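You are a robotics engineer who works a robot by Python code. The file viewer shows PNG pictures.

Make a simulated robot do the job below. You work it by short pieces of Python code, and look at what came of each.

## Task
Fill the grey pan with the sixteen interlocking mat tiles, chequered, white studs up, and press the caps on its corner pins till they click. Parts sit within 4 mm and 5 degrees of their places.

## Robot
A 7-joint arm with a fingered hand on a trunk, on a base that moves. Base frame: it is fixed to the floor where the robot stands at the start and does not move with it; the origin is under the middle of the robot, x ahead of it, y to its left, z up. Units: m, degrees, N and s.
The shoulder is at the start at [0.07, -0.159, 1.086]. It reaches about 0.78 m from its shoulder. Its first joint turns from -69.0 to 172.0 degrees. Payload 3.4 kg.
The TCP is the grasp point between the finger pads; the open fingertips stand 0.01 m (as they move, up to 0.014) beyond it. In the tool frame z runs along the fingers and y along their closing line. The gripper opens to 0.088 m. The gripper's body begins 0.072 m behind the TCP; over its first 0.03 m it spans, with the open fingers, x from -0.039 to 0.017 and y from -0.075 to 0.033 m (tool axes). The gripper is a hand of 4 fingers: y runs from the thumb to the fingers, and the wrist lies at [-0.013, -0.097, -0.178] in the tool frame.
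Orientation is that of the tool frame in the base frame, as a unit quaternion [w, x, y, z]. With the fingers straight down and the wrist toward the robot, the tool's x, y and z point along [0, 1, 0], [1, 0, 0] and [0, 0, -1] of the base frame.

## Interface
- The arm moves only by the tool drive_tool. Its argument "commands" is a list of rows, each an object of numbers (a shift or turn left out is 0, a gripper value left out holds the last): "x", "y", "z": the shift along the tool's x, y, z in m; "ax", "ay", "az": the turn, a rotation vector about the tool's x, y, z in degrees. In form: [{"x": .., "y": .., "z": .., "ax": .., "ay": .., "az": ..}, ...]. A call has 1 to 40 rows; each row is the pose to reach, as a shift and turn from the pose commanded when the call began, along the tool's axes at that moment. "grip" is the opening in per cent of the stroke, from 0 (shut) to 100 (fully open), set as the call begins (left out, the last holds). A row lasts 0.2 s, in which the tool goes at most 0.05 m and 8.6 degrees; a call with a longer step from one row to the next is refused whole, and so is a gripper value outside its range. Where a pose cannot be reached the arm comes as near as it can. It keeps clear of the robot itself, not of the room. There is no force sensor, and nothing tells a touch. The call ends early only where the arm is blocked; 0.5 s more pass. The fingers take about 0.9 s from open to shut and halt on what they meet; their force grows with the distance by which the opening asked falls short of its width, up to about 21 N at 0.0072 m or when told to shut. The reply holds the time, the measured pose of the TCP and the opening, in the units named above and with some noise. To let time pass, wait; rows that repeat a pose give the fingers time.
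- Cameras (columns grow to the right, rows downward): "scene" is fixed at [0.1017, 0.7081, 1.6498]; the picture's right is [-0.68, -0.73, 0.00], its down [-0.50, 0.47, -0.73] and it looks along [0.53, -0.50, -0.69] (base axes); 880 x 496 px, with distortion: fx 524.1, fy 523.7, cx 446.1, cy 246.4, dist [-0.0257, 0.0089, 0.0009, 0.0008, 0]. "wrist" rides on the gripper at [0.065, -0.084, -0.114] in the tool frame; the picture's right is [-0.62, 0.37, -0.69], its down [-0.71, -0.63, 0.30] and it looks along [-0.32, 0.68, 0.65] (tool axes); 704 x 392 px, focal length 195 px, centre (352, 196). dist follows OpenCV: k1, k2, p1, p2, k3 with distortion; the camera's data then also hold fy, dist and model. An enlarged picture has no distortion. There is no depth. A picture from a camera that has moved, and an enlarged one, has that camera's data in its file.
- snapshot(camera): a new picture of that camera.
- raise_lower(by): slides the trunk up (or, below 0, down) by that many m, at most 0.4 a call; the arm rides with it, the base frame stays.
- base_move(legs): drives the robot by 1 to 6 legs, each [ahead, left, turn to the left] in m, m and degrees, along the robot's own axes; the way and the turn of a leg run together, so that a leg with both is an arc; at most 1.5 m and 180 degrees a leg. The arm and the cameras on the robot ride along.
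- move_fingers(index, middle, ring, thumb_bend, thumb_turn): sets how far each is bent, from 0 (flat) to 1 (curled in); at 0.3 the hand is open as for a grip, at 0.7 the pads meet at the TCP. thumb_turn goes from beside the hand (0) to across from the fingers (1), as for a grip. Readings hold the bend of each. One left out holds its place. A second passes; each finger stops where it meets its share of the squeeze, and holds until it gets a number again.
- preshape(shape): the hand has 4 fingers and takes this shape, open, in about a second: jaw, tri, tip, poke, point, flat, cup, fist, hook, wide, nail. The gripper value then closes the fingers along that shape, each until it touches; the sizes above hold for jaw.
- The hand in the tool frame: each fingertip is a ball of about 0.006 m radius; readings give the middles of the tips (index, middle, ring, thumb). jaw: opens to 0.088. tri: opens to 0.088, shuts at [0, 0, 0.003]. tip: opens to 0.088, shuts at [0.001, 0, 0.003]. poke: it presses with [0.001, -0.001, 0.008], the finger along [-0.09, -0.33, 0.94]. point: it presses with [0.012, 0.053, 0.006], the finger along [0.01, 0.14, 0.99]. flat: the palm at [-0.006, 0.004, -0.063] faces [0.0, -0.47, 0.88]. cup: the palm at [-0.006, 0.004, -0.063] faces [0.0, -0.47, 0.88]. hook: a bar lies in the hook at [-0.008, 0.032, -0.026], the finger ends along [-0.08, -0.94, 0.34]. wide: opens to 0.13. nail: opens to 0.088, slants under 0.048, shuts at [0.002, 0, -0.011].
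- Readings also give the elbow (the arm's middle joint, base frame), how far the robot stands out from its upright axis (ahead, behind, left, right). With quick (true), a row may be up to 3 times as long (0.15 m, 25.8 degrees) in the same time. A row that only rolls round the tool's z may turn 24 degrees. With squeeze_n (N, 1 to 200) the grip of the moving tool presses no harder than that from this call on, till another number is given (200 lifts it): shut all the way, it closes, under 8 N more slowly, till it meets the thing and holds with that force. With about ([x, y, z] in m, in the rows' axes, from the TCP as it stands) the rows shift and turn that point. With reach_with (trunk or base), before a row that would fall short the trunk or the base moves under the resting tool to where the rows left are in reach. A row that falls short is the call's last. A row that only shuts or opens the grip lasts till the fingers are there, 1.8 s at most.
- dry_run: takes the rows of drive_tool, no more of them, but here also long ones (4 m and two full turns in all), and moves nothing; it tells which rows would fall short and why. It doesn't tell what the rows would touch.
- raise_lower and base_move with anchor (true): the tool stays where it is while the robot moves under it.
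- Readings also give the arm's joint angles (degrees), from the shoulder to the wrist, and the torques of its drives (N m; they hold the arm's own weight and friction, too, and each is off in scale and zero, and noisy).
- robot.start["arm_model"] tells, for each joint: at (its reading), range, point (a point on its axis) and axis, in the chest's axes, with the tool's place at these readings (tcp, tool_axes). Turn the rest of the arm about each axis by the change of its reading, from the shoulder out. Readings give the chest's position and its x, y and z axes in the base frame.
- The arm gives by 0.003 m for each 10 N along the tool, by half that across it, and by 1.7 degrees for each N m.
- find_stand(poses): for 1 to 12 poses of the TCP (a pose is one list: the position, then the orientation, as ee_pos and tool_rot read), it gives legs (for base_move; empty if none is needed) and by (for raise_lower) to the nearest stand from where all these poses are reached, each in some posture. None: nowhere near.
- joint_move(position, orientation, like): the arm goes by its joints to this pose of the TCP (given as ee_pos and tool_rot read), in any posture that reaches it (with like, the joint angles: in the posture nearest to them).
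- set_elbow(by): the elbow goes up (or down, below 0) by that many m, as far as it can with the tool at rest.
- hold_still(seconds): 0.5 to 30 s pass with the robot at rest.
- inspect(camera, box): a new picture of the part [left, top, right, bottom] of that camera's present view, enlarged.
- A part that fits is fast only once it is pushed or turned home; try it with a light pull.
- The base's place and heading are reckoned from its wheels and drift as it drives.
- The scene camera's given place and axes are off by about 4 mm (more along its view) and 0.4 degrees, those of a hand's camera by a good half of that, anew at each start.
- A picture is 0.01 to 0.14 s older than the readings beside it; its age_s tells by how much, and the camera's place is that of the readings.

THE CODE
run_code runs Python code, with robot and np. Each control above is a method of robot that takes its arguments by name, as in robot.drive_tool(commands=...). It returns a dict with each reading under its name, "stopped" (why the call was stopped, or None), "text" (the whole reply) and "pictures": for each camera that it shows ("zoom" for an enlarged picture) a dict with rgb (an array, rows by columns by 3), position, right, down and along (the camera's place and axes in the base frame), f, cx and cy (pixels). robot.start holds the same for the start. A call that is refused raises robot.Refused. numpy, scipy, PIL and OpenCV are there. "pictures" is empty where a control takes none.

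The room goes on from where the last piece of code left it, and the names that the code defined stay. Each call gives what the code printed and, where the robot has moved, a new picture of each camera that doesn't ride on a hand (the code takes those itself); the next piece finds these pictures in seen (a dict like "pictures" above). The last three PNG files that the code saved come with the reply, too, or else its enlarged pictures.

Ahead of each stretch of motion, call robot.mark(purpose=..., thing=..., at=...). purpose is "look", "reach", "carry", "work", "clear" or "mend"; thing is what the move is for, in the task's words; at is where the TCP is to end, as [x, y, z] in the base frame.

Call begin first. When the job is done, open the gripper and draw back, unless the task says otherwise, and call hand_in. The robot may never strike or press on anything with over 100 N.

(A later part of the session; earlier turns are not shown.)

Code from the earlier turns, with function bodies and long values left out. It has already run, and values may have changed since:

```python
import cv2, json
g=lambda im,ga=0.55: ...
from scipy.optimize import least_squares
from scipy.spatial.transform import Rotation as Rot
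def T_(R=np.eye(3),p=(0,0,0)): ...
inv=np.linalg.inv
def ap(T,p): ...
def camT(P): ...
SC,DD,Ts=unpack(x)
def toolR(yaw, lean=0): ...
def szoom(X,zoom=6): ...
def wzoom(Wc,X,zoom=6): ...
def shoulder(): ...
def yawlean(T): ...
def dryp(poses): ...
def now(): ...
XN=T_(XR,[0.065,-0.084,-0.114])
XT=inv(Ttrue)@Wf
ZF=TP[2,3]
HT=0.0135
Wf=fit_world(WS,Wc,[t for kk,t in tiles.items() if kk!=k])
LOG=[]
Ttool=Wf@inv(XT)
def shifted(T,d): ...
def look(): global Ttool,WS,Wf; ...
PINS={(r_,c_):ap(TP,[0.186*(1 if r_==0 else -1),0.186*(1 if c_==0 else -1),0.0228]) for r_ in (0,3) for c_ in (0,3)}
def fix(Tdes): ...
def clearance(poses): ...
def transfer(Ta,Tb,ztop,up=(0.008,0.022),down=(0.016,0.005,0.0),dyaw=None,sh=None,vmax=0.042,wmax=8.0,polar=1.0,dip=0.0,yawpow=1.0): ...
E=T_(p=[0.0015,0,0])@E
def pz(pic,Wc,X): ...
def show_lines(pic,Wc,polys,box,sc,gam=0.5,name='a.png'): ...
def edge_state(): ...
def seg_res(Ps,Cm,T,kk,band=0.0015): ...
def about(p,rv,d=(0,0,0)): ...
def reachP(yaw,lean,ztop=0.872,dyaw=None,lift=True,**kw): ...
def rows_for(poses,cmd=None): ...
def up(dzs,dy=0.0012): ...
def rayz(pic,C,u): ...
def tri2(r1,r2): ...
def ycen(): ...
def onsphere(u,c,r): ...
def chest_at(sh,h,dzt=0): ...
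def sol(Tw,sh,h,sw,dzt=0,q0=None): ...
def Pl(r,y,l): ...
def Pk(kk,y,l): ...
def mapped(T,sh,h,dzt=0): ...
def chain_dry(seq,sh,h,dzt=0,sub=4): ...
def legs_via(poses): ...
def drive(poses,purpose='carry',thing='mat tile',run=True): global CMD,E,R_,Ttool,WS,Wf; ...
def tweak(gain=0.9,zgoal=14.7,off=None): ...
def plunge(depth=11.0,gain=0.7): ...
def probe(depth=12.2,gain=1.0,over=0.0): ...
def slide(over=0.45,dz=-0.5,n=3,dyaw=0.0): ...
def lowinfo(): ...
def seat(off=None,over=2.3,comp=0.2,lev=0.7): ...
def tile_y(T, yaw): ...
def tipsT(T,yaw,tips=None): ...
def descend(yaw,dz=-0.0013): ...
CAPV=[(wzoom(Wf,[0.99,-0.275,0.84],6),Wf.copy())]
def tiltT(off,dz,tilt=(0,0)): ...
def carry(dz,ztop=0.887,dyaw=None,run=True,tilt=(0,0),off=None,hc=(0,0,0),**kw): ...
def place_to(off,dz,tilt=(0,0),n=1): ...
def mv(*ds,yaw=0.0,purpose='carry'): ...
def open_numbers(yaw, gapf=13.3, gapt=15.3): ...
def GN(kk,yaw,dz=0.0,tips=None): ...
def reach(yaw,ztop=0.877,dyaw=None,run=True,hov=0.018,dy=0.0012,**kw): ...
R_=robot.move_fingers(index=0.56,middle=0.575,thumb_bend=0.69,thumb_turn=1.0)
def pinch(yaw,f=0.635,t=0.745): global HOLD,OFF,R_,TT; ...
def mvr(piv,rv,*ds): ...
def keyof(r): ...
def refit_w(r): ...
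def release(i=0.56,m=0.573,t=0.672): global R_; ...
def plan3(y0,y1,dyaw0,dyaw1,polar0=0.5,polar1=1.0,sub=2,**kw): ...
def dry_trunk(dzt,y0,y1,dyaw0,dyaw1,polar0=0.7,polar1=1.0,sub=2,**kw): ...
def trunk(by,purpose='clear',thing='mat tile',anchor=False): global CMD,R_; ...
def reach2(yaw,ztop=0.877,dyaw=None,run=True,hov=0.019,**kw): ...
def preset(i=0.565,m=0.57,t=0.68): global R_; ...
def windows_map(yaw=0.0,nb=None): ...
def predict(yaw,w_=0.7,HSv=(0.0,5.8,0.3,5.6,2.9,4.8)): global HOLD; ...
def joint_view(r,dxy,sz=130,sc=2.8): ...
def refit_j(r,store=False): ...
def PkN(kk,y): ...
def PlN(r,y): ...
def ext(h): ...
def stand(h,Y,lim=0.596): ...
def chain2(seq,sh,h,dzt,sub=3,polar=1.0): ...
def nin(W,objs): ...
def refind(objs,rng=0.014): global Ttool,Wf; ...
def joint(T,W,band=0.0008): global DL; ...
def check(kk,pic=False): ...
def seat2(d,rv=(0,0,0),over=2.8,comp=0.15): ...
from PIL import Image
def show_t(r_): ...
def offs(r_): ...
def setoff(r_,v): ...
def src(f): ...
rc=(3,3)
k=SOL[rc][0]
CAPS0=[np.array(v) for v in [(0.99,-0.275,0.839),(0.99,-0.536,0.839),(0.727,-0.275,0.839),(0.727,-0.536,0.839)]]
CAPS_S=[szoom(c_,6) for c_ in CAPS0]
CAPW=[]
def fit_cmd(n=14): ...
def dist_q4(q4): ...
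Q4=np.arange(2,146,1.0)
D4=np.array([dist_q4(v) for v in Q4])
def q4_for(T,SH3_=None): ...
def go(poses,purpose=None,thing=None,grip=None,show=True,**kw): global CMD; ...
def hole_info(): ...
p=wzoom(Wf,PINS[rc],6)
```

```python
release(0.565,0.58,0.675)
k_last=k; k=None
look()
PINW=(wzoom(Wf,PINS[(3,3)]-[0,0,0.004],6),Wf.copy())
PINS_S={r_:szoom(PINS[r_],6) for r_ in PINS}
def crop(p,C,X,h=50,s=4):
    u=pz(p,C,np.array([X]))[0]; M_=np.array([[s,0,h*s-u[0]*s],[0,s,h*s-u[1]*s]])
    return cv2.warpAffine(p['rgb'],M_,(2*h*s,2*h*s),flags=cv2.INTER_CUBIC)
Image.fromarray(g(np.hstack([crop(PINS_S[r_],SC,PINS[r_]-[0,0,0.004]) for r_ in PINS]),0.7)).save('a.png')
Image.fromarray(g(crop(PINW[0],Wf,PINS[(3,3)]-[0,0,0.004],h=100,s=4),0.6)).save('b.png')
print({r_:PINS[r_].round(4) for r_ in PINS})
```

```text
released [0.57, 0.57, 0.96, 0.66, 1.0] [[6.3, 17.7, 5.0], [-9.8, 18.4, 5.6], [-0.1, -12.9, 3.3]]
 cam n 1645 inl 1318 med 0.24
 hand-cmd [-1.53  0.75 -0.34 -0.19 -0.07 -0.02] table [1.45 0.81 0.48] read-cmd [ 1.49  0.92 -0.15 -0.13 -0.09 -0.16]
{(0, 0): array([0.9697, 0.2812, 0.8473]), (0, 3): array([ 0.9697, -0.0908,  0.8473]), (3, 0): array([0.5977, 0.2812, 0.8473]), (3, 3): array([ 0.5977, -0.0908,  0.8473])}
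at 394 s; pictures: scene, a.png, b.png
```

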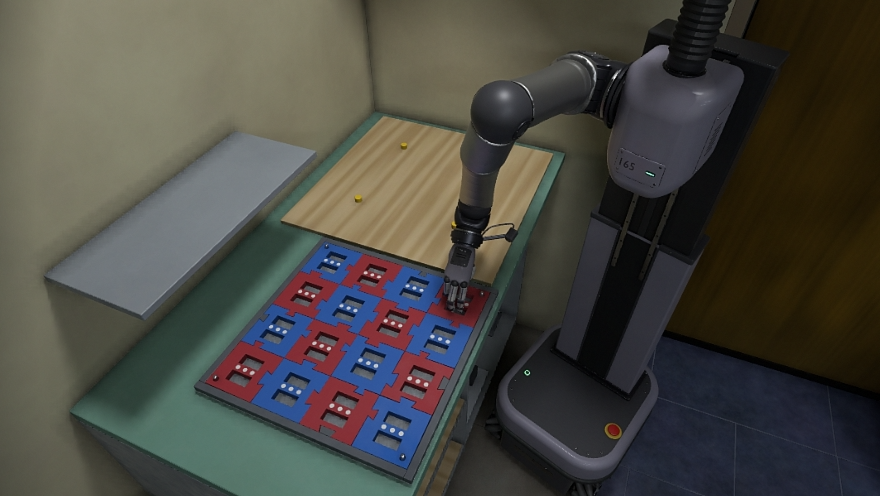

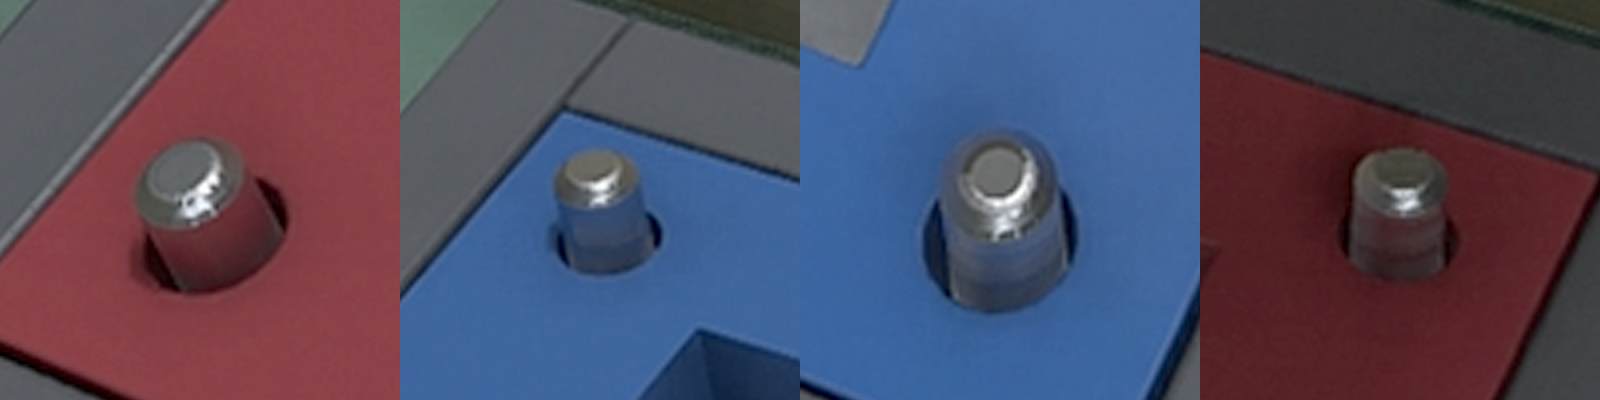

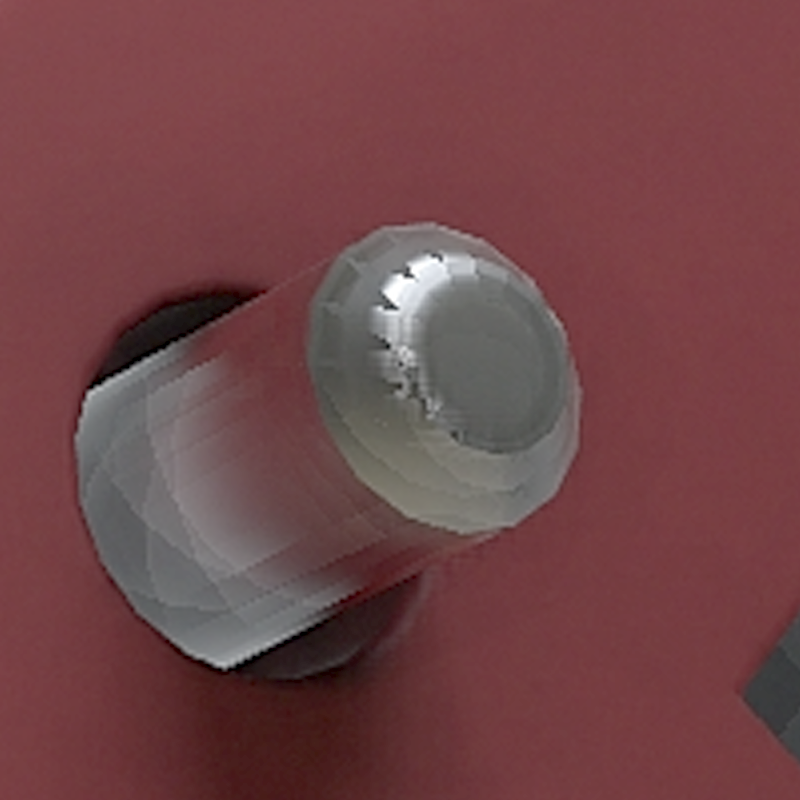

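```python
CAP=dict(r=0.0085,h=0.012,f=0.0009)
def cap_pts(c=None):
    c=c or CAP; a=np.linspace(0,2*np.pi,48,endpoint=False); out=[]
    f=c['f']
    prof=[(c['r'],0.0)]+[(c['r']-f+f*np.cos(t),c['h']-f+f*np.sin(t)) for t in (0,0.5,1.0,np.pi/2)]
    for r_,z_ in prof: out.append(np.c_[r_*np.cos(a),r_*np.sin(a),np.full(48,z_)])
    return np.vstack(out)
def yel(rgb):
    f=cv2.GaussianBlur(rgb.astype(np.float32),(0,0),0.7)+1
    s=1-f[...,2]/np.minimum(f[...,0],f[...,1]*1.15).clip(1)
    ok=(f[...,1]/f[...,0]>0.62)&(f[...,1]/f[...,0]<1.15)&(f[...,0]>14)
    return np.where(ok,s,np.minimum(s,0.3))
def cap_edge(p,C,X,thr=0.62,rad=0.022):
    y=yel(p['rgb']); u=pz(p,C,np.array([X]))[0]; dist=np.linalg.norm(X-C[:3,3]); Rp=rad/dist*p['f']*1.3
    up_=3; y3=cv2.resize(y,None,fx=up_,fy=up_,interpolation=cv2.INTER_LINEAR)
    m=(y3>thr).astype(np.uint8); m=cv2.morphologyEx(m,cv2.MORPH_OPEN,np.ones((5,5),np.uint8))
    n,lab,st,cen=cv2.connectedComponentsWithStats(m); out=[]
    for i in range(1,n):
        c_=(cen[i]+0.5)/up_-0.5
        if np.linalg.norm(c_-u)<Rp and st[i,4]>0.004*(Rp*up_)**2:
            cs,_=cv2.findContours((lab==i).astype(np.uint8),cv2.RETR_EXTERNAL,cv2.CHAIN_APPROX_NONE)
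            out.append((max(cs,key=len)[:,0,:].astype(float)+0.5)/up_-0.5)
    if not out: return np.zeros((0,2))
    e=np.vstack(out); H_,W_=y.shape
    e=e[(e[:,0]>2)&(e[:,1]>2)&(e[:,0]<W_-3)&(e[:,1]<H_-3)]
    return e[::max(1,len(e)//200)]
from scipy.spatial import ConvexHull
def cap_res(T,p,C,e,c=None):
    u=pz(p,C,ap(T,cap_pts(c))); eq=ConvexHull(u).equations
    pc=ap(inv(C),T[:3,3]); return (e@eq[:,:2].T+eq[:,2]).max(1)*pc[2]/p['f']*1000
def cap_draw(T,p,C,e=None,h=None,s=4):
    X=ap(T,[0,0,CAP['h']/2]); pc=ap(inv(C),X); h=h or int(0.02/pc[2]*p['f']); s=200/h
    u0=pz(p,C,np.array([X]))[0]; M_=np.array([[s,0,200-u0[0]*s],[0,s,200-u0[1]*s]])
    im=g(cv2.warpAffine(p['rgb'],M_,(400,400),flags=cv2.INTER_CUBIC),0.7).copy()
    u=pz(p,C,ap(T,cap_pts())); hu=u[ConvexHull(u).vertices]
    cv2.polylines(im,[np.round((hu-u0)*s+200).astype(np.int32)],True,(255,0,255),1)
    if e is not None:
        for v in np.round((e-u0)*s+200).astype(int): cv2.circle(im,tuple(int(a) for a in v),0,(0,255,255),-1)
    return im
print(type(CAPV),len(CAPV),[type(v) for v in (CAPV.values() if isinstance(CAPV,dict) else CAPV)])
obs=[(i,CAPS_S[i],SC) for i in range(4)]+[(3,CAPW[3][0],CAPW[3][1])]
cv_=list(CAPV.values()) if isinstance(CAPV,dict) else CAPV
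for i,v in zip([0,1,3],cv_): obs.append((i,v[0],v[1]))
obs=[(i,p,C,cap_edge(p,C,CAPS0[i])) for i,p,C in obs]; print([len(o[3]) for o in obs])
obs=[o for o in obs if len(o[3])>40]
def rs(x,zb=0.832):
    c=dict(r=x[8],h=x[9],f=0.0009)
    return np.concatenate([cap_res(T_(p=np.r_[x[2*i:2*i+2],zb]),p,C,e,c) for i,p,C,e in obs if C is SC])
x0=np.r_[np.array(CAPS0)[:,:2].ravel(),0.0085,0.012]
s=least_squares(rs,x0,x_scale=0.001,loss='soft_l1',f_scale=0.2); print(s.x.round(4),np.median(np.abs(s.fun)))
CAP.update(r=s.x[8],h=s.x[9]); CAPS=[T_(p=np.r_[s.x[2*i:2*i+2],0.832]) for i in range(4)]
ims=[cap_draw(CAPS[i],p,C,e) for i,p,C,e in obs]
while len(ims)<8: ims.append(ims[0]*0)
Image.fromarray(np.vstack([np.hstack(ims[:4]),np.hstack(ims[4:8])])).save('a.png')
```

```text
<class 'list'> 3 [<class 'tuple'>, <class 'tuple'>, <class 'tuple'>]
[211, 371, 225, 389, 248, 223, 211, 204]
[ 0.992  -0.274   0.9922 -0.5362  0.7299 -0.2739  0.7299 -0.5361  0.0086  0.012 ] 0.07982619222654276
at 394 s; pictures: a.png
```

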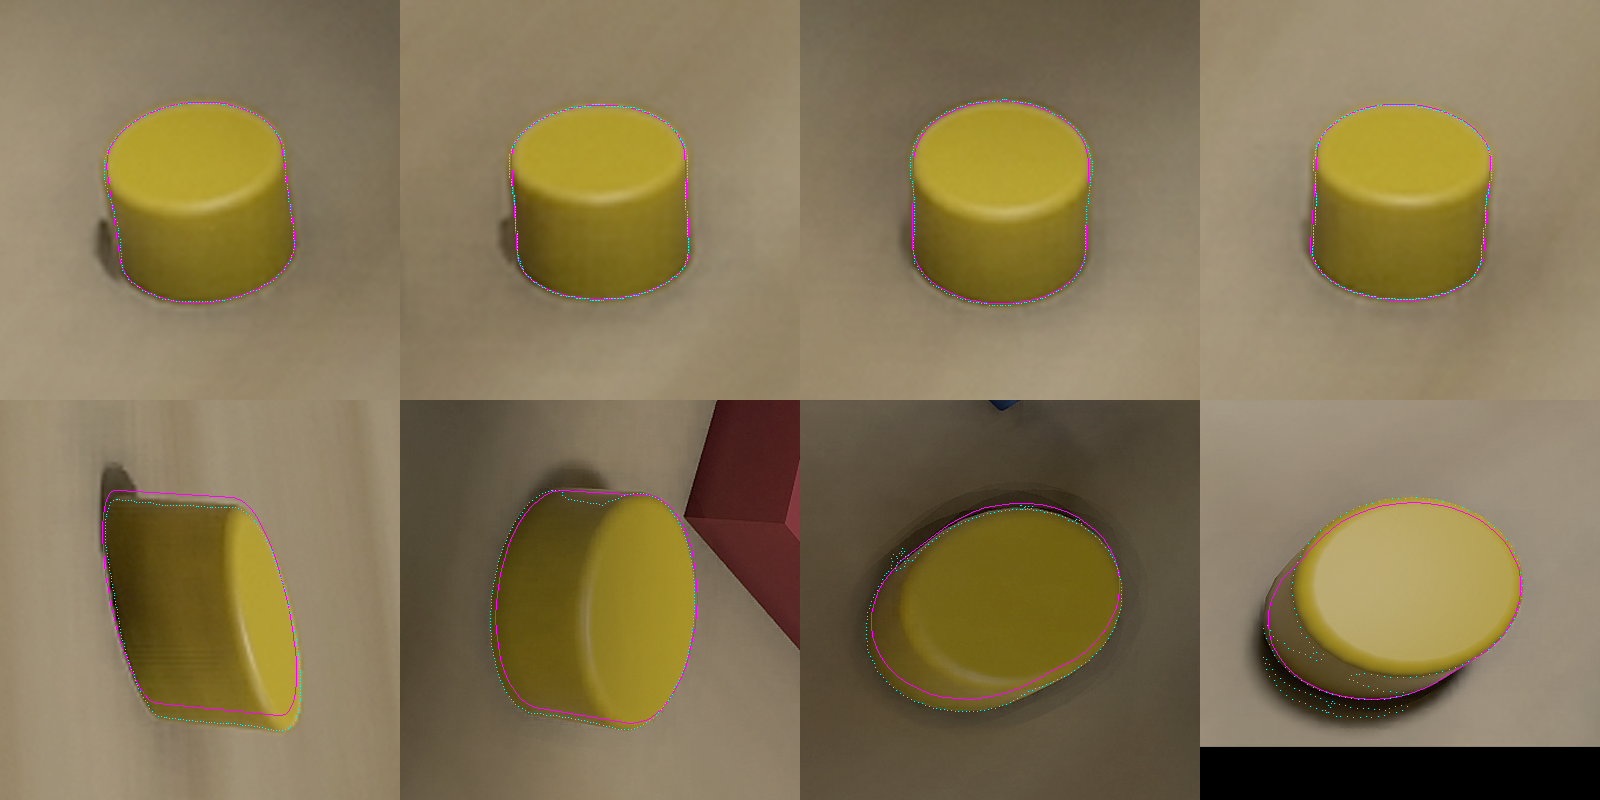

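```python
seen_=set()
for L in LOG:
    r_=L['r']; key=(r_.get('shape'),round(r_['grip_width'],3))
    if r_.get('shape')!='fingers' and key not in seen_:
        seen_.add(key); print(r_['t'],key,r_['bend'],(np.array(r_['fingertips'])*1000).round(1).tolist())
print(robot.start['shape'] if 'shape' in robot.start else '', robot.start['fingertips'], robot.start['bend'])
print(np.c_[Q4,D4][::12].round(3))
src(GN); src(yawlean); src(shoulder); src(up); src(tipsT)
```

```text
17.4 ('tri', 0.007) [0.66, 0.67, 1.0, 0.64, 1.0] [[8.2, 7.7, 3.7], [-8.5, 8.6, 3.1], [-20.1, -3.8, -56.3], [-0.2, -13.9, 3.7]]
21.1 ('tri', 0.008) [0.66, 0.67, 1.0, 0.64, 1.0] [[6.7, 8.7, 3.9], [-7.1, 8.8, 2.8], [-20.1, -3.8, -56.3], [0.1, -14.4, 3.1]]
27.2 ('tri', 0.019) [0.61, 0.61, 0.95, 0.62, 1.0] [[6.7, 15.9, 3.3], [-7.9, 17.0, 2.8], [-20.9, -6.6, -45.9], [0.0, -17.5, 3.1]]
29.2 ('tri', 0.011) [0.66, 0.66, 0.95, 0.64, 1.0] [[7.8, 10.2, 2.7], [-7.4, 10.1, 3.2], [-20.9, -6.6, -45.9], [0.4, -14.9, 2.9]]
34.9 ('tri', 0.012) [0.67, 0.66, 1.0, 0.64, 1.0] [[6.8, 9.7, 2.7], [-7.1, 11.4, 3.6], [-20.7, -3.3, -54.6], [-1.2, -14.8, 1.7]]
44.1 ('tri', 0.021) [0.62, 0.62, 0.95, 0.6, 1.0] [[7.5, 15.9, 3.5], [-8.3, 15.7, 3.4], [-21.5, -6.2, -46.4], [0.1, -16.6, 1.9]]
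53.1 ('tri', 0.014) [0.65, 0.65, 1.0, 0.64, 1.0] [[6.6, 12.2, 2.1], [-7.7, 11.1, 3.4], [-22.6, -3.3, -55.2], [-1.2, -11.7, 1.8]]
57.6 ('tri', 0.013) [0.66, 0.66, 1.0, 0.64, 1.0] [[6.9, 11.1, 3.0], [-8.5, 10.9, 2.0], [-22.6, -3.3, -55.2], [0.2, -13.1, 1.9]]
146.8 ('tri', 0.01) [0.65, 0.66, 0.99, 0.64, 1.0] [[7.9, 9.8, 2.6], [-6.2, 10.3, 3.6], [-21.3, -5.6, -52.0], [-0.4, -14.9, 3.9]]
jaw [[0.0047, 0.0493, 0.001], [-0.0093, 0.0498, 0.0035], [-0.0227, 0.0495, -0.0001], [0.0006, -0.0504, 0.0011]] [0.3, 0.3, 0.3, 0.3, 0.97]
[[  2.      0.573]
 [ 14.      0.575]
 [ 26.      0.57 ]
 [ 38.      0.559]
 [ 50.      0.543]
 [ 62.      0.52 ]
 [ 74.      0.491]
 [ 86.      0.457]
 [ 98.      0.418]
 [110.      0.375]
 [122.      0.327]
 [134.      0.276]]
GN 
 tile_y tiles kk binary_subscr 'T' binary_subscr yaw call2 ->T ap inv HN call1 tips pop_jump_if_not_none:to L1 np array R_ 'fingertips' binary_subscr call1 build_list (0, 1, 3) list_extend binary_subscr jump_forward:to L2 tips call2 ->tp min tp (0, 1) binary_subscr tp (1, 1) binary_subscr call2 tp (2, 1) binary_subscr + 2 / 0.0003 + unary_negative ->dy 
 T T_ 0 float np clip dy -0.002 0.003 call3 call1 dz unary_negative build_list ('p',) call1 @ inv HN call1 @ return_value
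yawlean 
 T None 3 build_slice 1 build_tuple binary_subscr ->y np degrees np arctan2 y 1 binary_subscr y 0 binary_subscr call2 call1 ->yaw toolR yaw call1 T T None 3 build_slice None 3 build_slice build_tuple binary_subscr @ ->M 
 yaw np degrees np arctan2 M (0, 2) binary_subscr M (2, 2) binary_subscr call2 call1 unary_negative build_tuple return_value
shoulder ap E baseodo R_ call1 @ np r_ SH 0 build_tuple binary_subscr call2 None 2 binary_slice return_value
up 
 now call0 ->T toolR yawlean T call1 0 binary_subscr call1 build_list (0, 1, 0) list_extend @ ->yv 
 dzs get_iter z swap build_list swap get_iter for_iter:to L2 ->z shifted T np array 0 0 z build_list call1 yv np clip z 0.0045 - 0.3 * 0 dy call3 * + call2 list_append jump_backward:to L1 end_for swap ->z return_value 
 swap 
 swap ->z reraise
tipsT ap inv tile_y T, yaw call2 call1 Ttool @ tips pop_jump_if_not_none:to L1 np array R_ 'fingertips' binary_subscr call1 build_list (0, 1, 3) list_extend binary_subscr jump_forward:to L2 np array tips call1 0.001 * call2 1000.0 * round 1 call1 tolist call0 return_value
at 394 s; pictures: none, as the robot has not moved
```

```python
for i,p,C,e in obs[4:7]:
    s=least_squares(lambda x:cap_res(T_(p=np.r_[x[:2],0.832]),p,C,e,dict(r=x[2],h=x[3],f=0.0009)),np.r_[CAPS[i][:2,3],0.009,0.012],x_scale=0.001,loss='cauchy',f_scale=0.1)
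    print(i,((s.x[:2]-CAPS[i][:2,3])*1000).round(2),(s.x[2:]*1000).round(2),np.median(np.abs(s.fun)).round(3),np.linalg.norm(C[:3,3]-CAPS[i][:3,3]).round(3))
def capT(xy,z,yaw,c=(0,-0.001)):
    Rm=toolR(yaw); return T_(Rm,np.r_[np.array(xy)[:2],z]-Rm@np.r_[c,0])
for nm_,xy in [('cap1',CAPS[0][:2,3]),('cap2',CAPS[1][:2,3]),('cap3',CAPS[2][:2,3]),('cap4',CAPS[3][:2,3])]+[(r_,PINS[r_][:2]) for r_ in PINS]:
    print(nm_,{y:int(q4_for(capT(xy,0.86,y))) for y in (-90,-60,-30,0,30,60,90,120,150)})
print(np.round(SC[:3,3],3))
```

```text
3 [-1.45  0.43] [ 8.7  11.77] 0.04 0.451
0 [-0.37  0.42] [ 8.8 12. ] 0.025 0.18
1 [-0.61  0.76] [ 8.82 12.44] 0.041 0.17
cap1 {-90: 51, -60: 73, -30: 86, 0: 90, 30: 85, 60: 71, 90: 49, 120: 2, 150: 2}
cap2 {-90: 57, -60: 73, -30: 79, 0: 73, 30: 57, 60: 2, 90: 2, 120: 2, 150: 2}
cap3 {-90: 122, -60: 132, -30: 140, 0: 144, 30: 142, 60: 135, 90: 126, 120: 117, 150: 110}
cap4 {-90: 127, -60: 132, -30: 132, 0: 125, 30: 115, 60: 104, 90: 94, 120: 89, 150: 90}
(0, 0) {-90: 2, -60: 2, -30: 2, 0: 2, 30: 2, 60: 2, 90: 2, 120: 2, 150: 2}
(0, 3) {-90: 2, -60: 42, -30: 66, 0: 78, 30: 80, 60: 71, 90: 50, 120: 2, 150: 2}
(3, 0) {-90: 2, -60: 2, -30: 2, 0: 2, 30: 2, 60: 40, 90: 38, 120: 2, 150: 2}
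(3, 3) {-90: 105, -60: 112, -30: 121, 0: 131, 30: 139, 60: 141, 90: 138, 120: 130, 150: 120}
[0.393 0.6   1.655]
at 394 s; pictures: none, as the robot has not moved
```

```python
CAP.update(r=0.0088,h=0.012)
ZG=0.8435
def fit_cap(views,T0,dof=(0,1),prior=None,draw=True,verbose=True):
    X=ap(T0,[0,0,CAP['h']/2]); O=[(p,C,cap_edge(p,C,X)) for p,C in views]; O=[o for o in O if len(o[2])>25]
    dof=list(dof)
    def mk(x):
        v=np.zeros(6); v[dof]=x
        return T_(Rot.from_rotvec(np.radians(v[3:])).as_matrix()@T0[:3,:3],X+v[:3]*1e-3)@T_(p=[0,0,-CAP['h']/2])
    def rs(x,sc):
        T=mk(x); out=[]
        for p,C,e in O:
            c=dict(CAP); 
            if C is SC: c['r']=0.00862
            r_=cap_res(T,p,C,e,c); 
            r_=np.where(r_<0,-sc*np.sqrt(np.log1p((r_/sc)**2)),2*sc*np.sqrt(np.log1p((r_/sc/2)**2)))
            out.append(r_*np.sqrt(60/len(e)))
        if prior is not None: out.append(x/np.array(prior,float)*0.3)
        return np.concatenate(out)
    x=np.zeros(len(dof))
    for sc in (2.0,0.6,0.15): x=least_squares(rs,x,args=(sc,),diff_step=None,x_scale=1.0).x
    T=mk(x)
    if verbose: print('  cap fit',x.round(2),'inl',[round(float((np.abs(cap_res(T,p,C,e))<0.3).mean()),2) for p,C,e in O])
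    if draw and O: Image.fromarray(np.hstack([cap_draw(T,p,C,e) for p,C,e in O])).save('b.png')
    return T
ci=3; pin=(3,3)
u_=up([0.004,0.012],0.0012)
Pr=u_+transfer(u_[-1],capT(CAPS[ci][:2,3],ZG+0.027,20),0.877,up=(0.008,),down=(0.005,0.0015,0),polar=1.0,sh=(0.492,-0.332))
print(len(Pr),dryp(Pr),clearance(Pr),[int(q4_for(p)) for p in Pr]); print(np.round([p[:3,3] for p in Pr][::2],3))
Pc=transfer(capT(CAPS[ci][:2,3],ZG,20),capT(PINS[pin][:2],0.8473+0.0115+0.005,0),0.877,up=(0.008,0.02),down=(0.006,0.002,0),polar=1.0,sh=(0.492,-0.332))
print(len(Pc),dryp(Pr[::2]+Pc[::2]+[capT(PINS[pin][:2],0.84,0)]),clearance(Pc),[int(q4_for(p)) for p in Pc]); print(np.round([p[:3,3] for p in Pc][::2],3))
```

```text
20 every row is in reach 0.09289726053602879 [127, 129, 130, 131, 131, 131, 130, 129, 128, 127, 126, 125, 124, 123, 122, 121, 121, 120, 120, 120]
[[ 0.632 -0.061  0.84 ]
 [ 0.632 -0.06   0.856]
 [ 0.674 -0.085  0.872]
 [ 0.735 -0.142  0.877]
 [ 0.778 -0.213  0.877]
 [ 0.8   -0.293  0.877]
 [ 0.801 -0.376  0.877]
 [ 0.779 -0.456  0.877]
 [ 0.742 -0.521  0.876]
 [ 0.731 -0.536  0.872]]
21 every row is in reach 0.09289726053602879 [117, 119, 120, 121, 122, 123, 124, 124, 125, 126, 127, 128, 129, 130, 130, 131, 132, 132, 132, 132, 132]
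[[ 0.731 -0.536  0.852]
 [ 0.746 -0.525  0.867]
 [ 0.798 -0.473  0.875]
 [ 0.838 -0.4    0.877]
 [ 0.851 -0.318  0.877]
 [ 0.837 -0.236  0.877]
 [ 0.795 -0.165  0.877]
 [ 0.73  -0.114  0.877]
 [ 0.65  -0.09   0.875]
 [ 0.599 -0.091  0.87 ]
 [ 0.599 -0.091  0.864]]
at 394 s; pictures: scene
```

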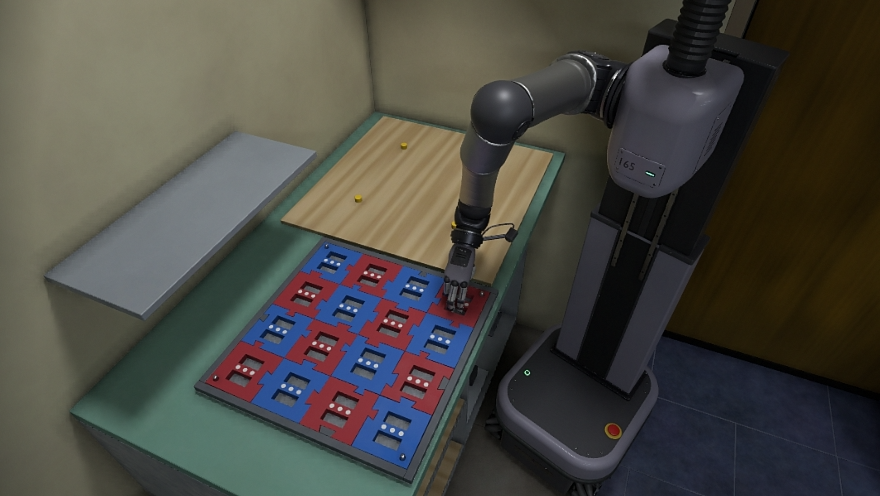

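```python
u_=up([0.004,0.012],0.0004)
Pr=u_+transfer(u_[-1],capT(CAPS[ci][:2,3],ZG+0.027,20),0.877,up=(0.008,),down=(0.005,0.0015,0),polar=1.0,sh=(0.492,-0.332))
go(Pr,'reach','cap')
def hand_by_cap(Tcap,prior=(3,3,1.5)):
    """wrist camera place from readings, shifted so that the cap is seen where it stands"""
    global Wf,Ttool
    pic=robot.snapshot(camera='wrist')['pictures']['wrist']
    W0_=E@camT(pic)@inv(XN)@XT
    p=wzoom(W0_,ap(Tcap,[0,0,0.006]),6)
    T=fit_cap([(p,W0_)],Tcap,dof=(0,1,2),prior=prior)
    Wf=shifted(W0_,Tcap[:3,3]-T[:3,3]); Ttool=Wf@inv(XT)
    print('  hand-cmd table',((Ttool[:3,3]-now()[:3,3])*1000).round(2),'cap centre in tool',(ap(inv(Ttool),ap(Tcap,[0,0,0.006]))*1000).round(1))
    Image.fromarray(g(p['rgb'],0.6)).save('a.png')
hand_by_cap(CAPS[ci],prior=(6,6,2))
for r_ in [(3,3),(3,2),(2,3)]: check(keyof(r_))
```

```text
t 398.1 ee-cmd [-0.3  2.9 -1.5] [-0.36  0.03  0.02] w 0.0298 q [92.7, 73.8, -56.4, 122.9, -51.7, 92.5, 25.8]
  cap fit [-1.61 -0.85 -0.45] inl [0.78]
  hand-cmd table [4.65 0.62 0.12] cap centre in tool [ 0.9 -5.7 32.6]
placed (3, 3) R [ 0.17 -0.49 -0.05] n 235 med 0.13 dl 0.25
placed (3, 2) B [-0.14 -0.6   0.37] n 244 med 0.09 dl -0.14
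placed (2, 3) B [ 0.28 -0.28  0.22] n 254 med 0.1 dl 0.18
at 398 s; pictures: scene, b.png, a.png
```

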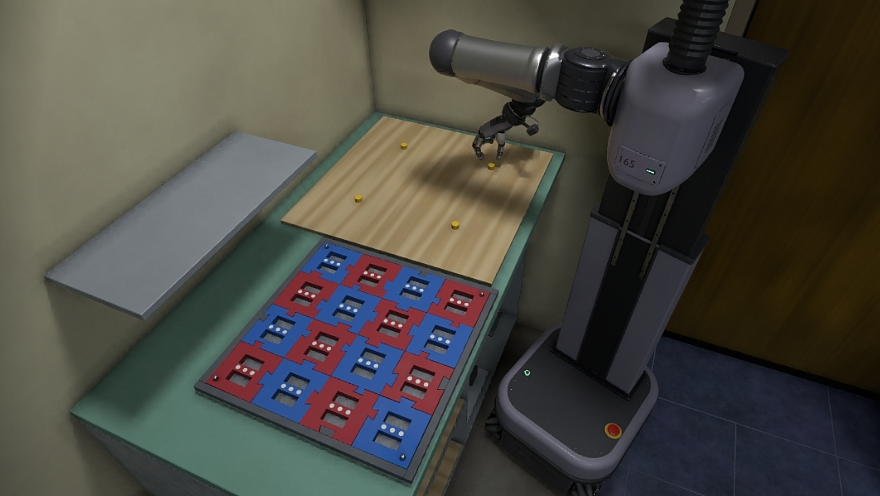

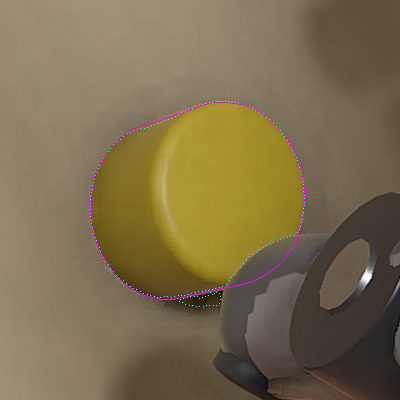

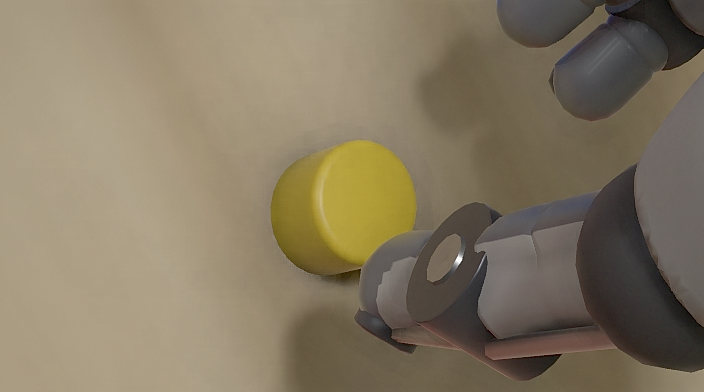

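```python
Tg=capT(CAPS[ci][:2,3],ZG,20)
Tf=shifted(fix(Tg),[0.001,0.0003,0])
go([shifted(Tf,[0,0,z]) for z in (0.018,0.006,0.0)],'reach','cap',grip=42)
print(R_['shape'],R_['bend'],(np.array(R_['fingertips'])*1000).round(1).tolist())
hand_by_cap(CAPS[ci],prior=(6,6,2))
p=szoom(ap(CAPS[ci],[0,0,0.012]),6); Image.fromarray(g(crop(p,SC,ap(CAPS[ci],[0,0,0.012]),h=100,s=3),0.6)).save('c.png')
```

```text
t 399.2 ee-cmd [0.2 0.8 0.4] [-0.18  0.28  0.09] w 0.0354 q [93.8, 78.8, -51.6, 119.7, -51.5, 87.4, 21.2]
tri [0.53, 0.54, 0.95, 0.54, 1.0] [[7.6, 24.2, 3.0], [-6.2, 25.0, 3.8], [-20.4, -6.1, -45.9], [0.3, -24.1, 3.1]]
  cap fit [-2.5  -1.    0.88] inl [0.82]
  hand-cmd table [ 3.63  0.63 -1.58] cap centre in tool [-0.2 -1.   3.8]
at 399 s; pictures: scene, b.png, a.png, c.png
```

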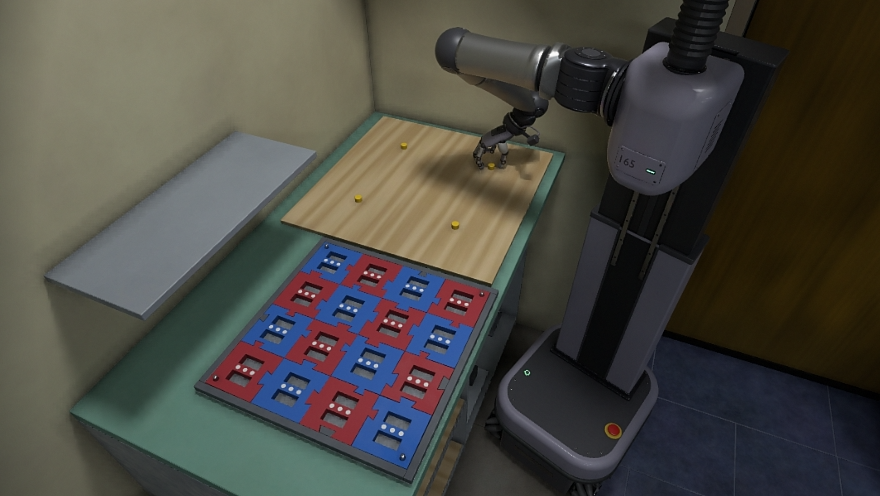

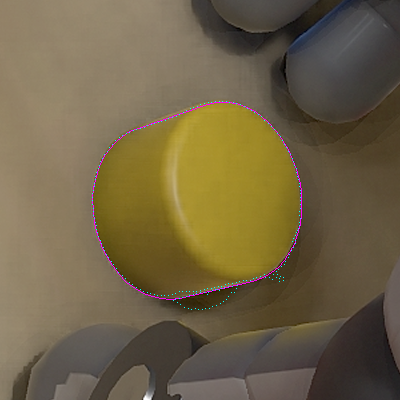

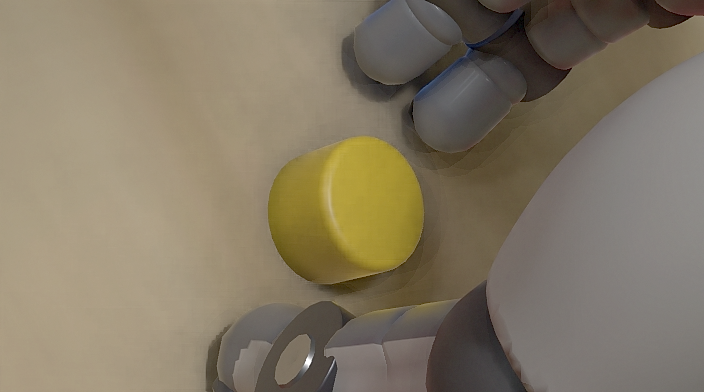

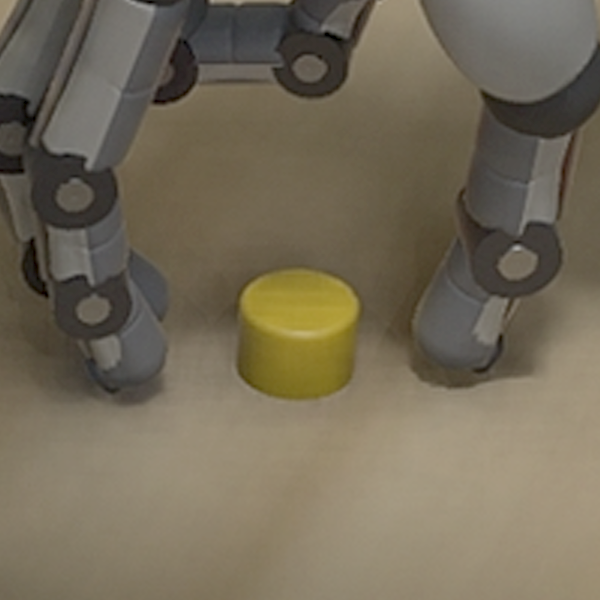

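```python
go([shifted(now(),[0,0,0.0012])]*3,'reach','cap',grip=0,squeeze_n=200)
print(R_['shape'],R_['bend'],(np.array(R_['fingertips'])*1000).round(1).tolist())
def cap_in_hand(H0,scene=False,Tw=None):
    pic=robot.snapshot(camera='wrist')['pictures']['wrist']
    W_=XT.copy()
    p=wzoom(W_,ap(H0,[0,0,0.006]),6)
    H=fit_cap([(p,W_)],H0,dof=(0,1,2,3,4),prior=(5,5,3,8,8))
    print('  cap centre in tool',(ap(H,[0,0,0.006])*1000).round(2),'axis',np.degrees(H[:2,2]).round(1))
    Image.fromarray(g(p['rgb'],0.6)).save('a.png'); return H
HCAP0=T_(np.diag([1.,-1,-1]),[0,-0.001,0.011])
HCAP=cap_in_hand(HCAP0)
p=szoom(ap(CAPS[ci],[0,0,0.012]),6); Image.fromarray(g(crop(p,SC,ap(CAPS[ci],[0,0,0.012]),h=100,s=3),0.6)).save('c.png')
```

```text
t 401.2 ee-cmd [ 0.2  1.1 -0.9] [-0.07  0.23  0.19] w 0.009 q [93.6, 78.6, -51.9, 119.8, -51.6, 87.7, 21.5]
tri [0.66, 0.66, 1.0, 0.65, 1.0] [[7.8, 10.2, 3.5], [-7.2, 10.0, 2.9], [-21.4, -6.3, -51.8], [1.1, -11.6, 2.1]]
  cap fit [ 1.53  0.83 -2.42  3.04  1.74] inl [0.46]
  cap centre in tool [ 1.53 -0.17  2.58] axis [-1.7  3. ]
at 401 s; pictures: scene, b.png, a.png, c.png
```

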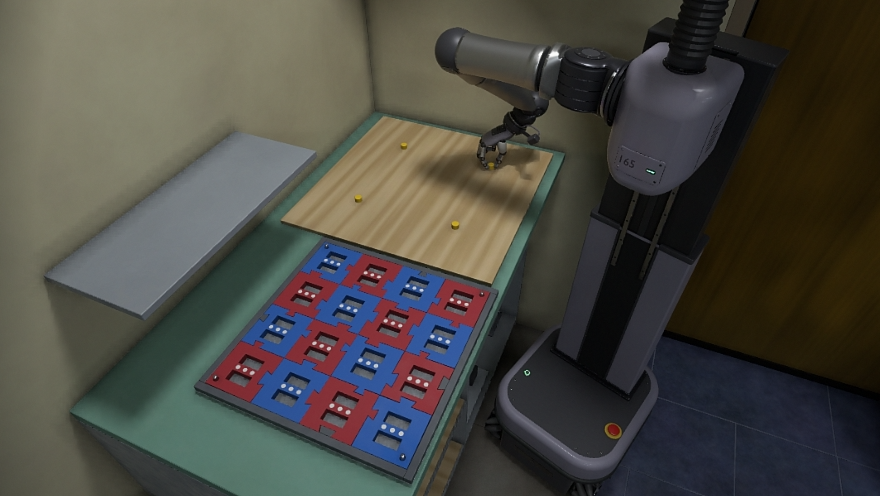

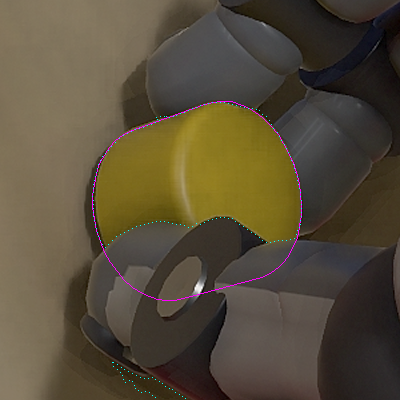

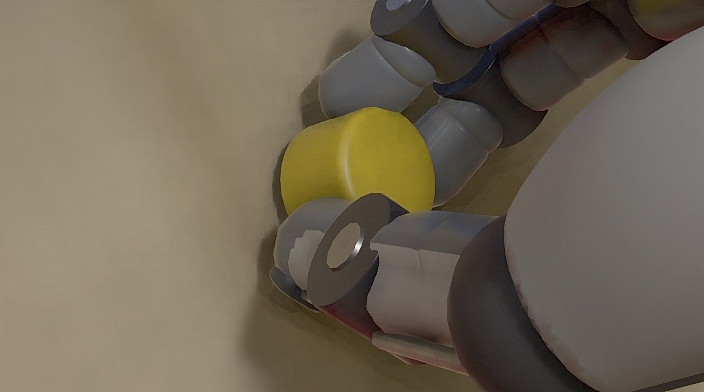

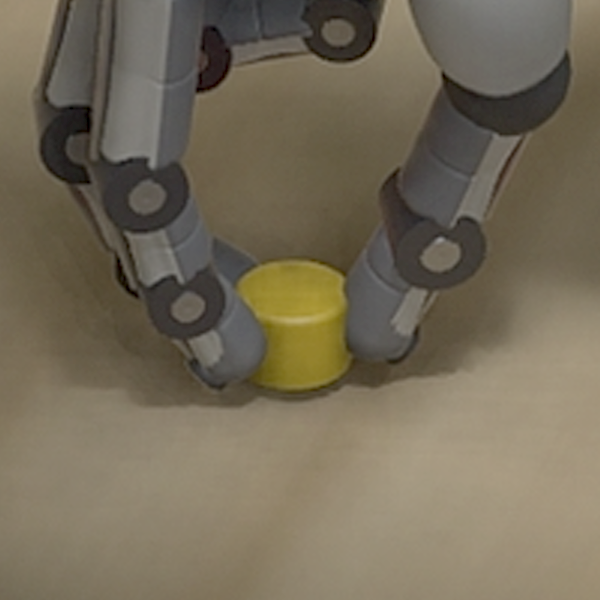

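```python
cc=(0.0007,-0.0007)
Pc=transfer(now(),shifted(capT(PINS[pin][:2],0.862,0,cc),[-0.001,0,0]),0.877,up=(0.008,0.02),down=(0.006,0.002,0),polar=1.0,sh=(0.492,-0.332))
print(dryp(Pc),max(q4_for(p) for p in Pc))
go(Pc,'carry','cap')
def cap_measure(H0=None,dof=(0,1,2,3,4),prior=(5,5,4,10,10),scene=True):
    global HCAP,TC
    look()
    T0=Ttool@(HCAP if H0 is None else H0); X=ap(T0,[0,0,0.006])
    pw_=wzoom(Wf,X,6); ps_=szoom(X,6)
    TC=fit_cap([(pw_,Wf)]+([(ps_,SC)] if scene else []),T0,dof=dof,prior=prior)
    HCAP=inv(Ttool)@TC
    print('  cap bottom - pin top',((TC[:3,3]-PINS[pin])*1000).round(2),'over tile',round((TC[2,3]-ZF-HT)*1000,2),'tilt',np.degrees(TC[:2,2]).round(1),'| in tool',(ap(HCAP,[0,0,0.006])*1000).round(2),np.degrees(HCAP[:2,2]).round(1))
    print('  tq',R_['joint torques'],R_['bend'],R_['grip_width'])
    a_=g(crop(ps_,SC,X,h=80,s=3.5),0.7); b_=g(crop(pw_,Wf,X,h=140,s=2),0.6)
    Image.fromarray(np.hstack([a_,b_])).save('a.png')
cap_measure()
```

```text
every row is in reach 131.80428375153667
t 407.0 ee-cmd [-1.6 -0.7  1.5] [-0.06 -0.1   0.05] w 0.0014 q [120.0, -7.0, 13.4, 129.8, 76.5, 46.0, 12.3]
 cam n 2119 inl 1945 med 0.21
 hand-cmd [-0.25  2.64  1.53 -0.1  -0.11  0.11] table [ 2.64 -0.25 -1.53] read-cmd [-2.9   1.88  0.66 -0.19 -0.11 -0.03]
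  cap fit [ 7.79  0.71 -0.39 -4.43  9.19] inl [0.58, 0.49]
  cap bottom - pin top [8.71 0.99 4.3 ] over tile 13.6 tilt [12.   2.8] | in tool [2.26 7.62 2.99] [ 2.7 12.1]
  tq [8.98, 0.33, -0.02, -0.27, 0.28, 0.6, -0.03] [0.6, 0.73, 1.0, 0.69, 1.0] 0.0014
Traceback (most recent call last):
  File "code298", line 16, in <module>
    cap_measure()
    ~~~~~~~~~~~^^
  File "code298", line 14, in cap_measure
    a_=g(crop(ps_,SC,X,h=80,s=3.5),0.7); b_=g(crop(pw_,Wf,X,h=140,s=2),0.6)
         ~~~~^^^^^^^^^^^^^^^^^^^^^
  File "code290", line 8, in crop
    return cv2.warpAffine(p['rgb'],M_,(2*h*s,2*h*s),flags=cv2.INTER_CUBIC)
           ~~~~~~~~~~~~~~^^^^^^^^^^^^^^^^^^^^^^^^^^^^^^^^^^^^^^^^^^^^^^^^^
cv2.error: OpenCV(4.12.0) :-1: error: (-5:Bad argument) in function 'warpAffine'
> Overload resolution failed:
>  - Can't parse 'dsize'. Sequence item with index 0 has a wrong type
>  - Can't parse 'dsize'. Sequence item with index 0 has a wrong type
at 407 s; pictures: scene, b.png
```

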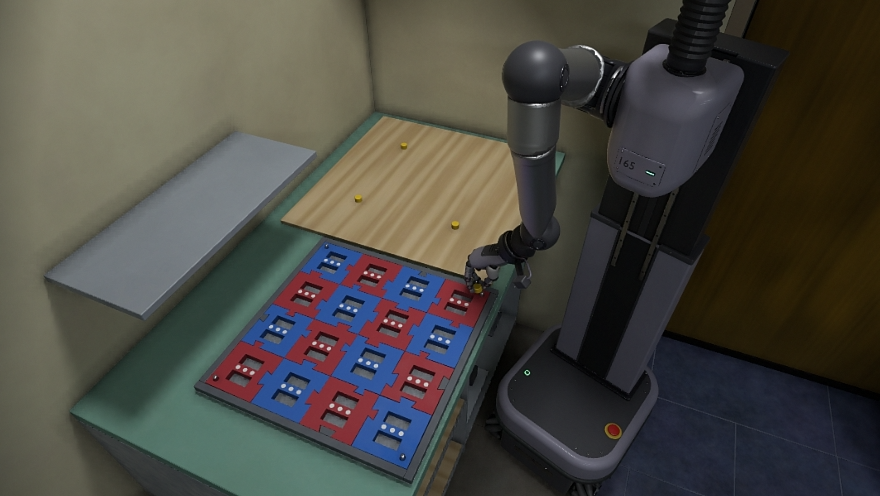

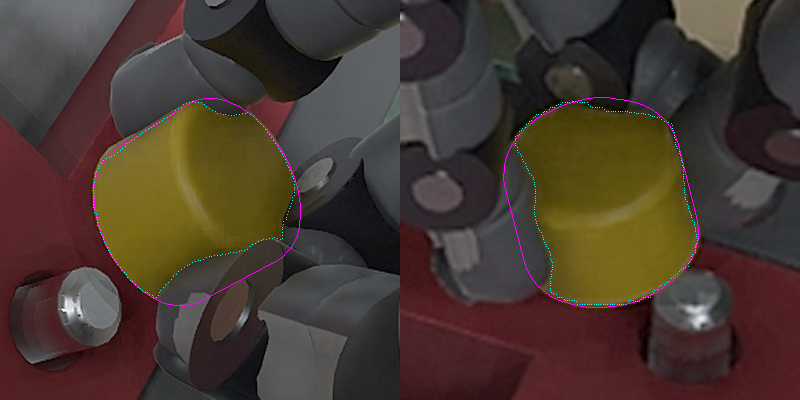

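```python
def crop(p,C,X,h=50,s=4):
    u=pz(p,C,np.array([X]))[0]; M_=np.array([[s,0,h*s-u[0]*s],[0,s,h*s-u[1]*s]]); n=int(round(2*h*s))
    return cv2.warpAffine(p['rgb'],M_,(n,n),flags=cv2.INTER_CUBIC)
r_=robot.snapshot(camera='wrist'); print(r_.get('t'),r_.get('bend'),(np.array(R_['fingertips'])*1000).round(1).tolist())
X=ap(TC,[0,0,0.006])
pw_=wzoom(Wf,X,6); ps_=szoom(X,6)
Image.fromarray(np.hstack([g(crop(ps_,SC,X,h=100,s=3.5),0.55),g(crop(pw_,Wf,X,h=175,s=2),0.55)])).save('a.png')
T=fit_cap([(pw_,Wf),(ps_,SC)],TC,dof=(0,1,2,3,4),prior=(5,5,4,10,10))
print(r_['text'])
```

```text
None None [[10.4, 13.3, 4.7], [-8.9, -1.3, 0.9], [-21.1, -4.1, -55.0], [-4.6, -2.9, -0.8]]
  cap fit [ 0.04  0.03 -0.03 -0.03  0.57] inl [0.57, 0.43]
taken
at 407 s; pictures: a.png, b.png
```

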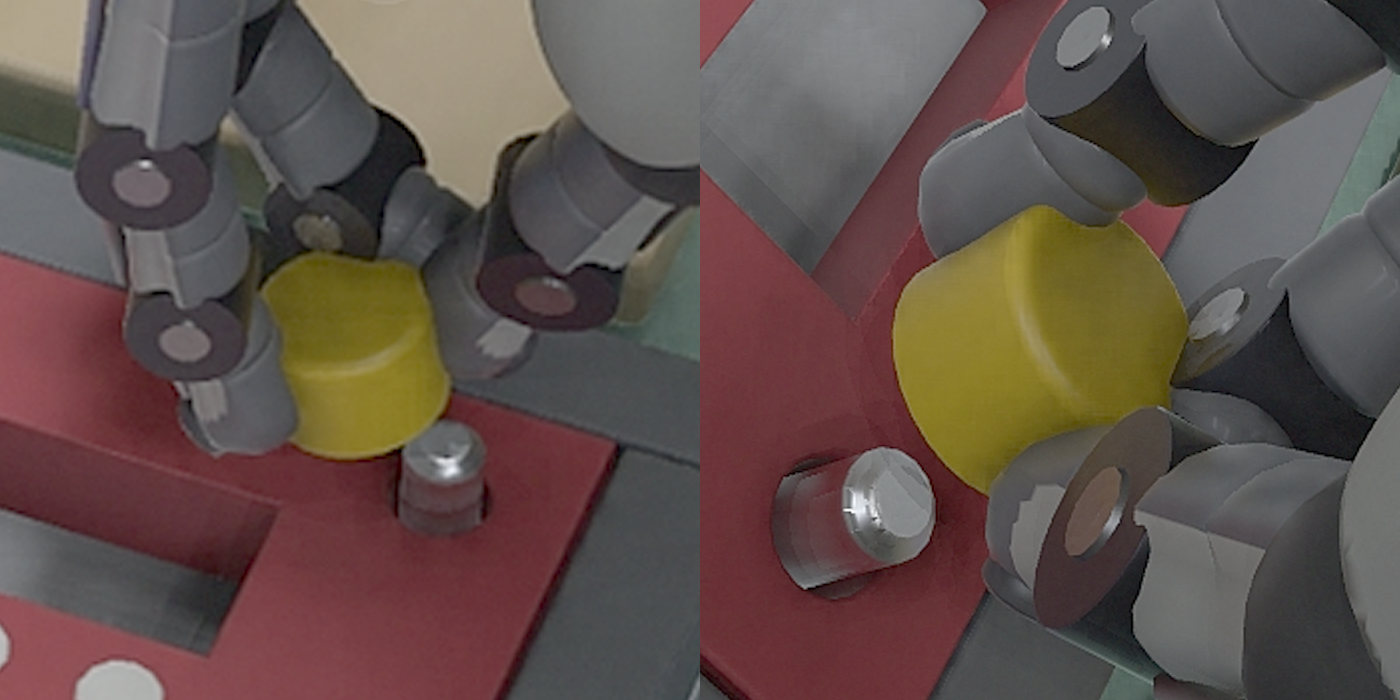

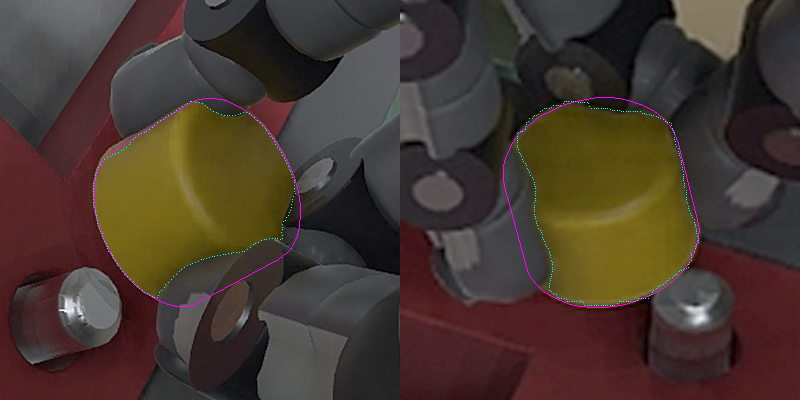

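```python
def cap_goal(dz,xy=(0,0),lev=1.0):
    """commanded pose that puts the held cap upright with its bottom dz over the pin top"""
    ax=TC[:3,2]; rv=np.cross(ax,[0,0,1]); rv=rv/max(1e-9,np.linalg.norm(rv))*np.degrees(np.arccos(np.clip(ax[2],-1,1)))*lev
    d=(PINS[pin]+np.r_[np.array(xy)*1e-3,dz*1e-3]-TC[:3,3])*1000
    return rv,d
rv,d=cap_goal(2.5); print(rv.round(1),d.round(1))
Pn=[about(TC[:3,3],rv*a,[d[0]*b,d[1]*b,d[2]*c])@now() for a,b,c in [(0.25,0.3,0),(0.65,0.7,0),(0.92,0.95,0.5),(1,1,1)]]
print(dryp(Pn),[int(q4_for(p)) for p in Pn])
go(Pn,'mend','cap'); cap_measure()
```

```text
[  2.8 -12.1   0. ] [-8.7 -1.  -1.8]
every row is in reach [131, 130, 128, 128]
t 409.3 ee-cmd [0.7 1.3 1.3] [-0.01 -0.1   0.17] w 0.0014 q [111.4, -8.5, 20.5, 126.1, 79.6, 66.3, 17.5]
 cam n 1876 inl 1717 med 0.23
 hand-cmd [ 1.42  2.91  2.54 -0.06 -0.03  0.24] table [ 3.37  1.52 -1.81] read-cmd [-0.9   1.95  2.11 -0.07 -0.04  0.06]
  cap fit [-0.47  1.57 -0.13  1.23 -0.4 ] inl [0.54, 0.46]
  cap bottom - pin top [0.04 3.42 1.51] over tile 10.81 tilt [-0.4 -1.3] | in tool [3.82 7.12 3.09] [ 1.4 11.7]
  tq [9.75, 1.03, 0.36, 0.27, 0.3, 0.62, 0.01] [0.59, 0.73, 1.0, 0.69, 1.0] 0.0014
at 409 s; pictures: scene, b.png, a.png
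```

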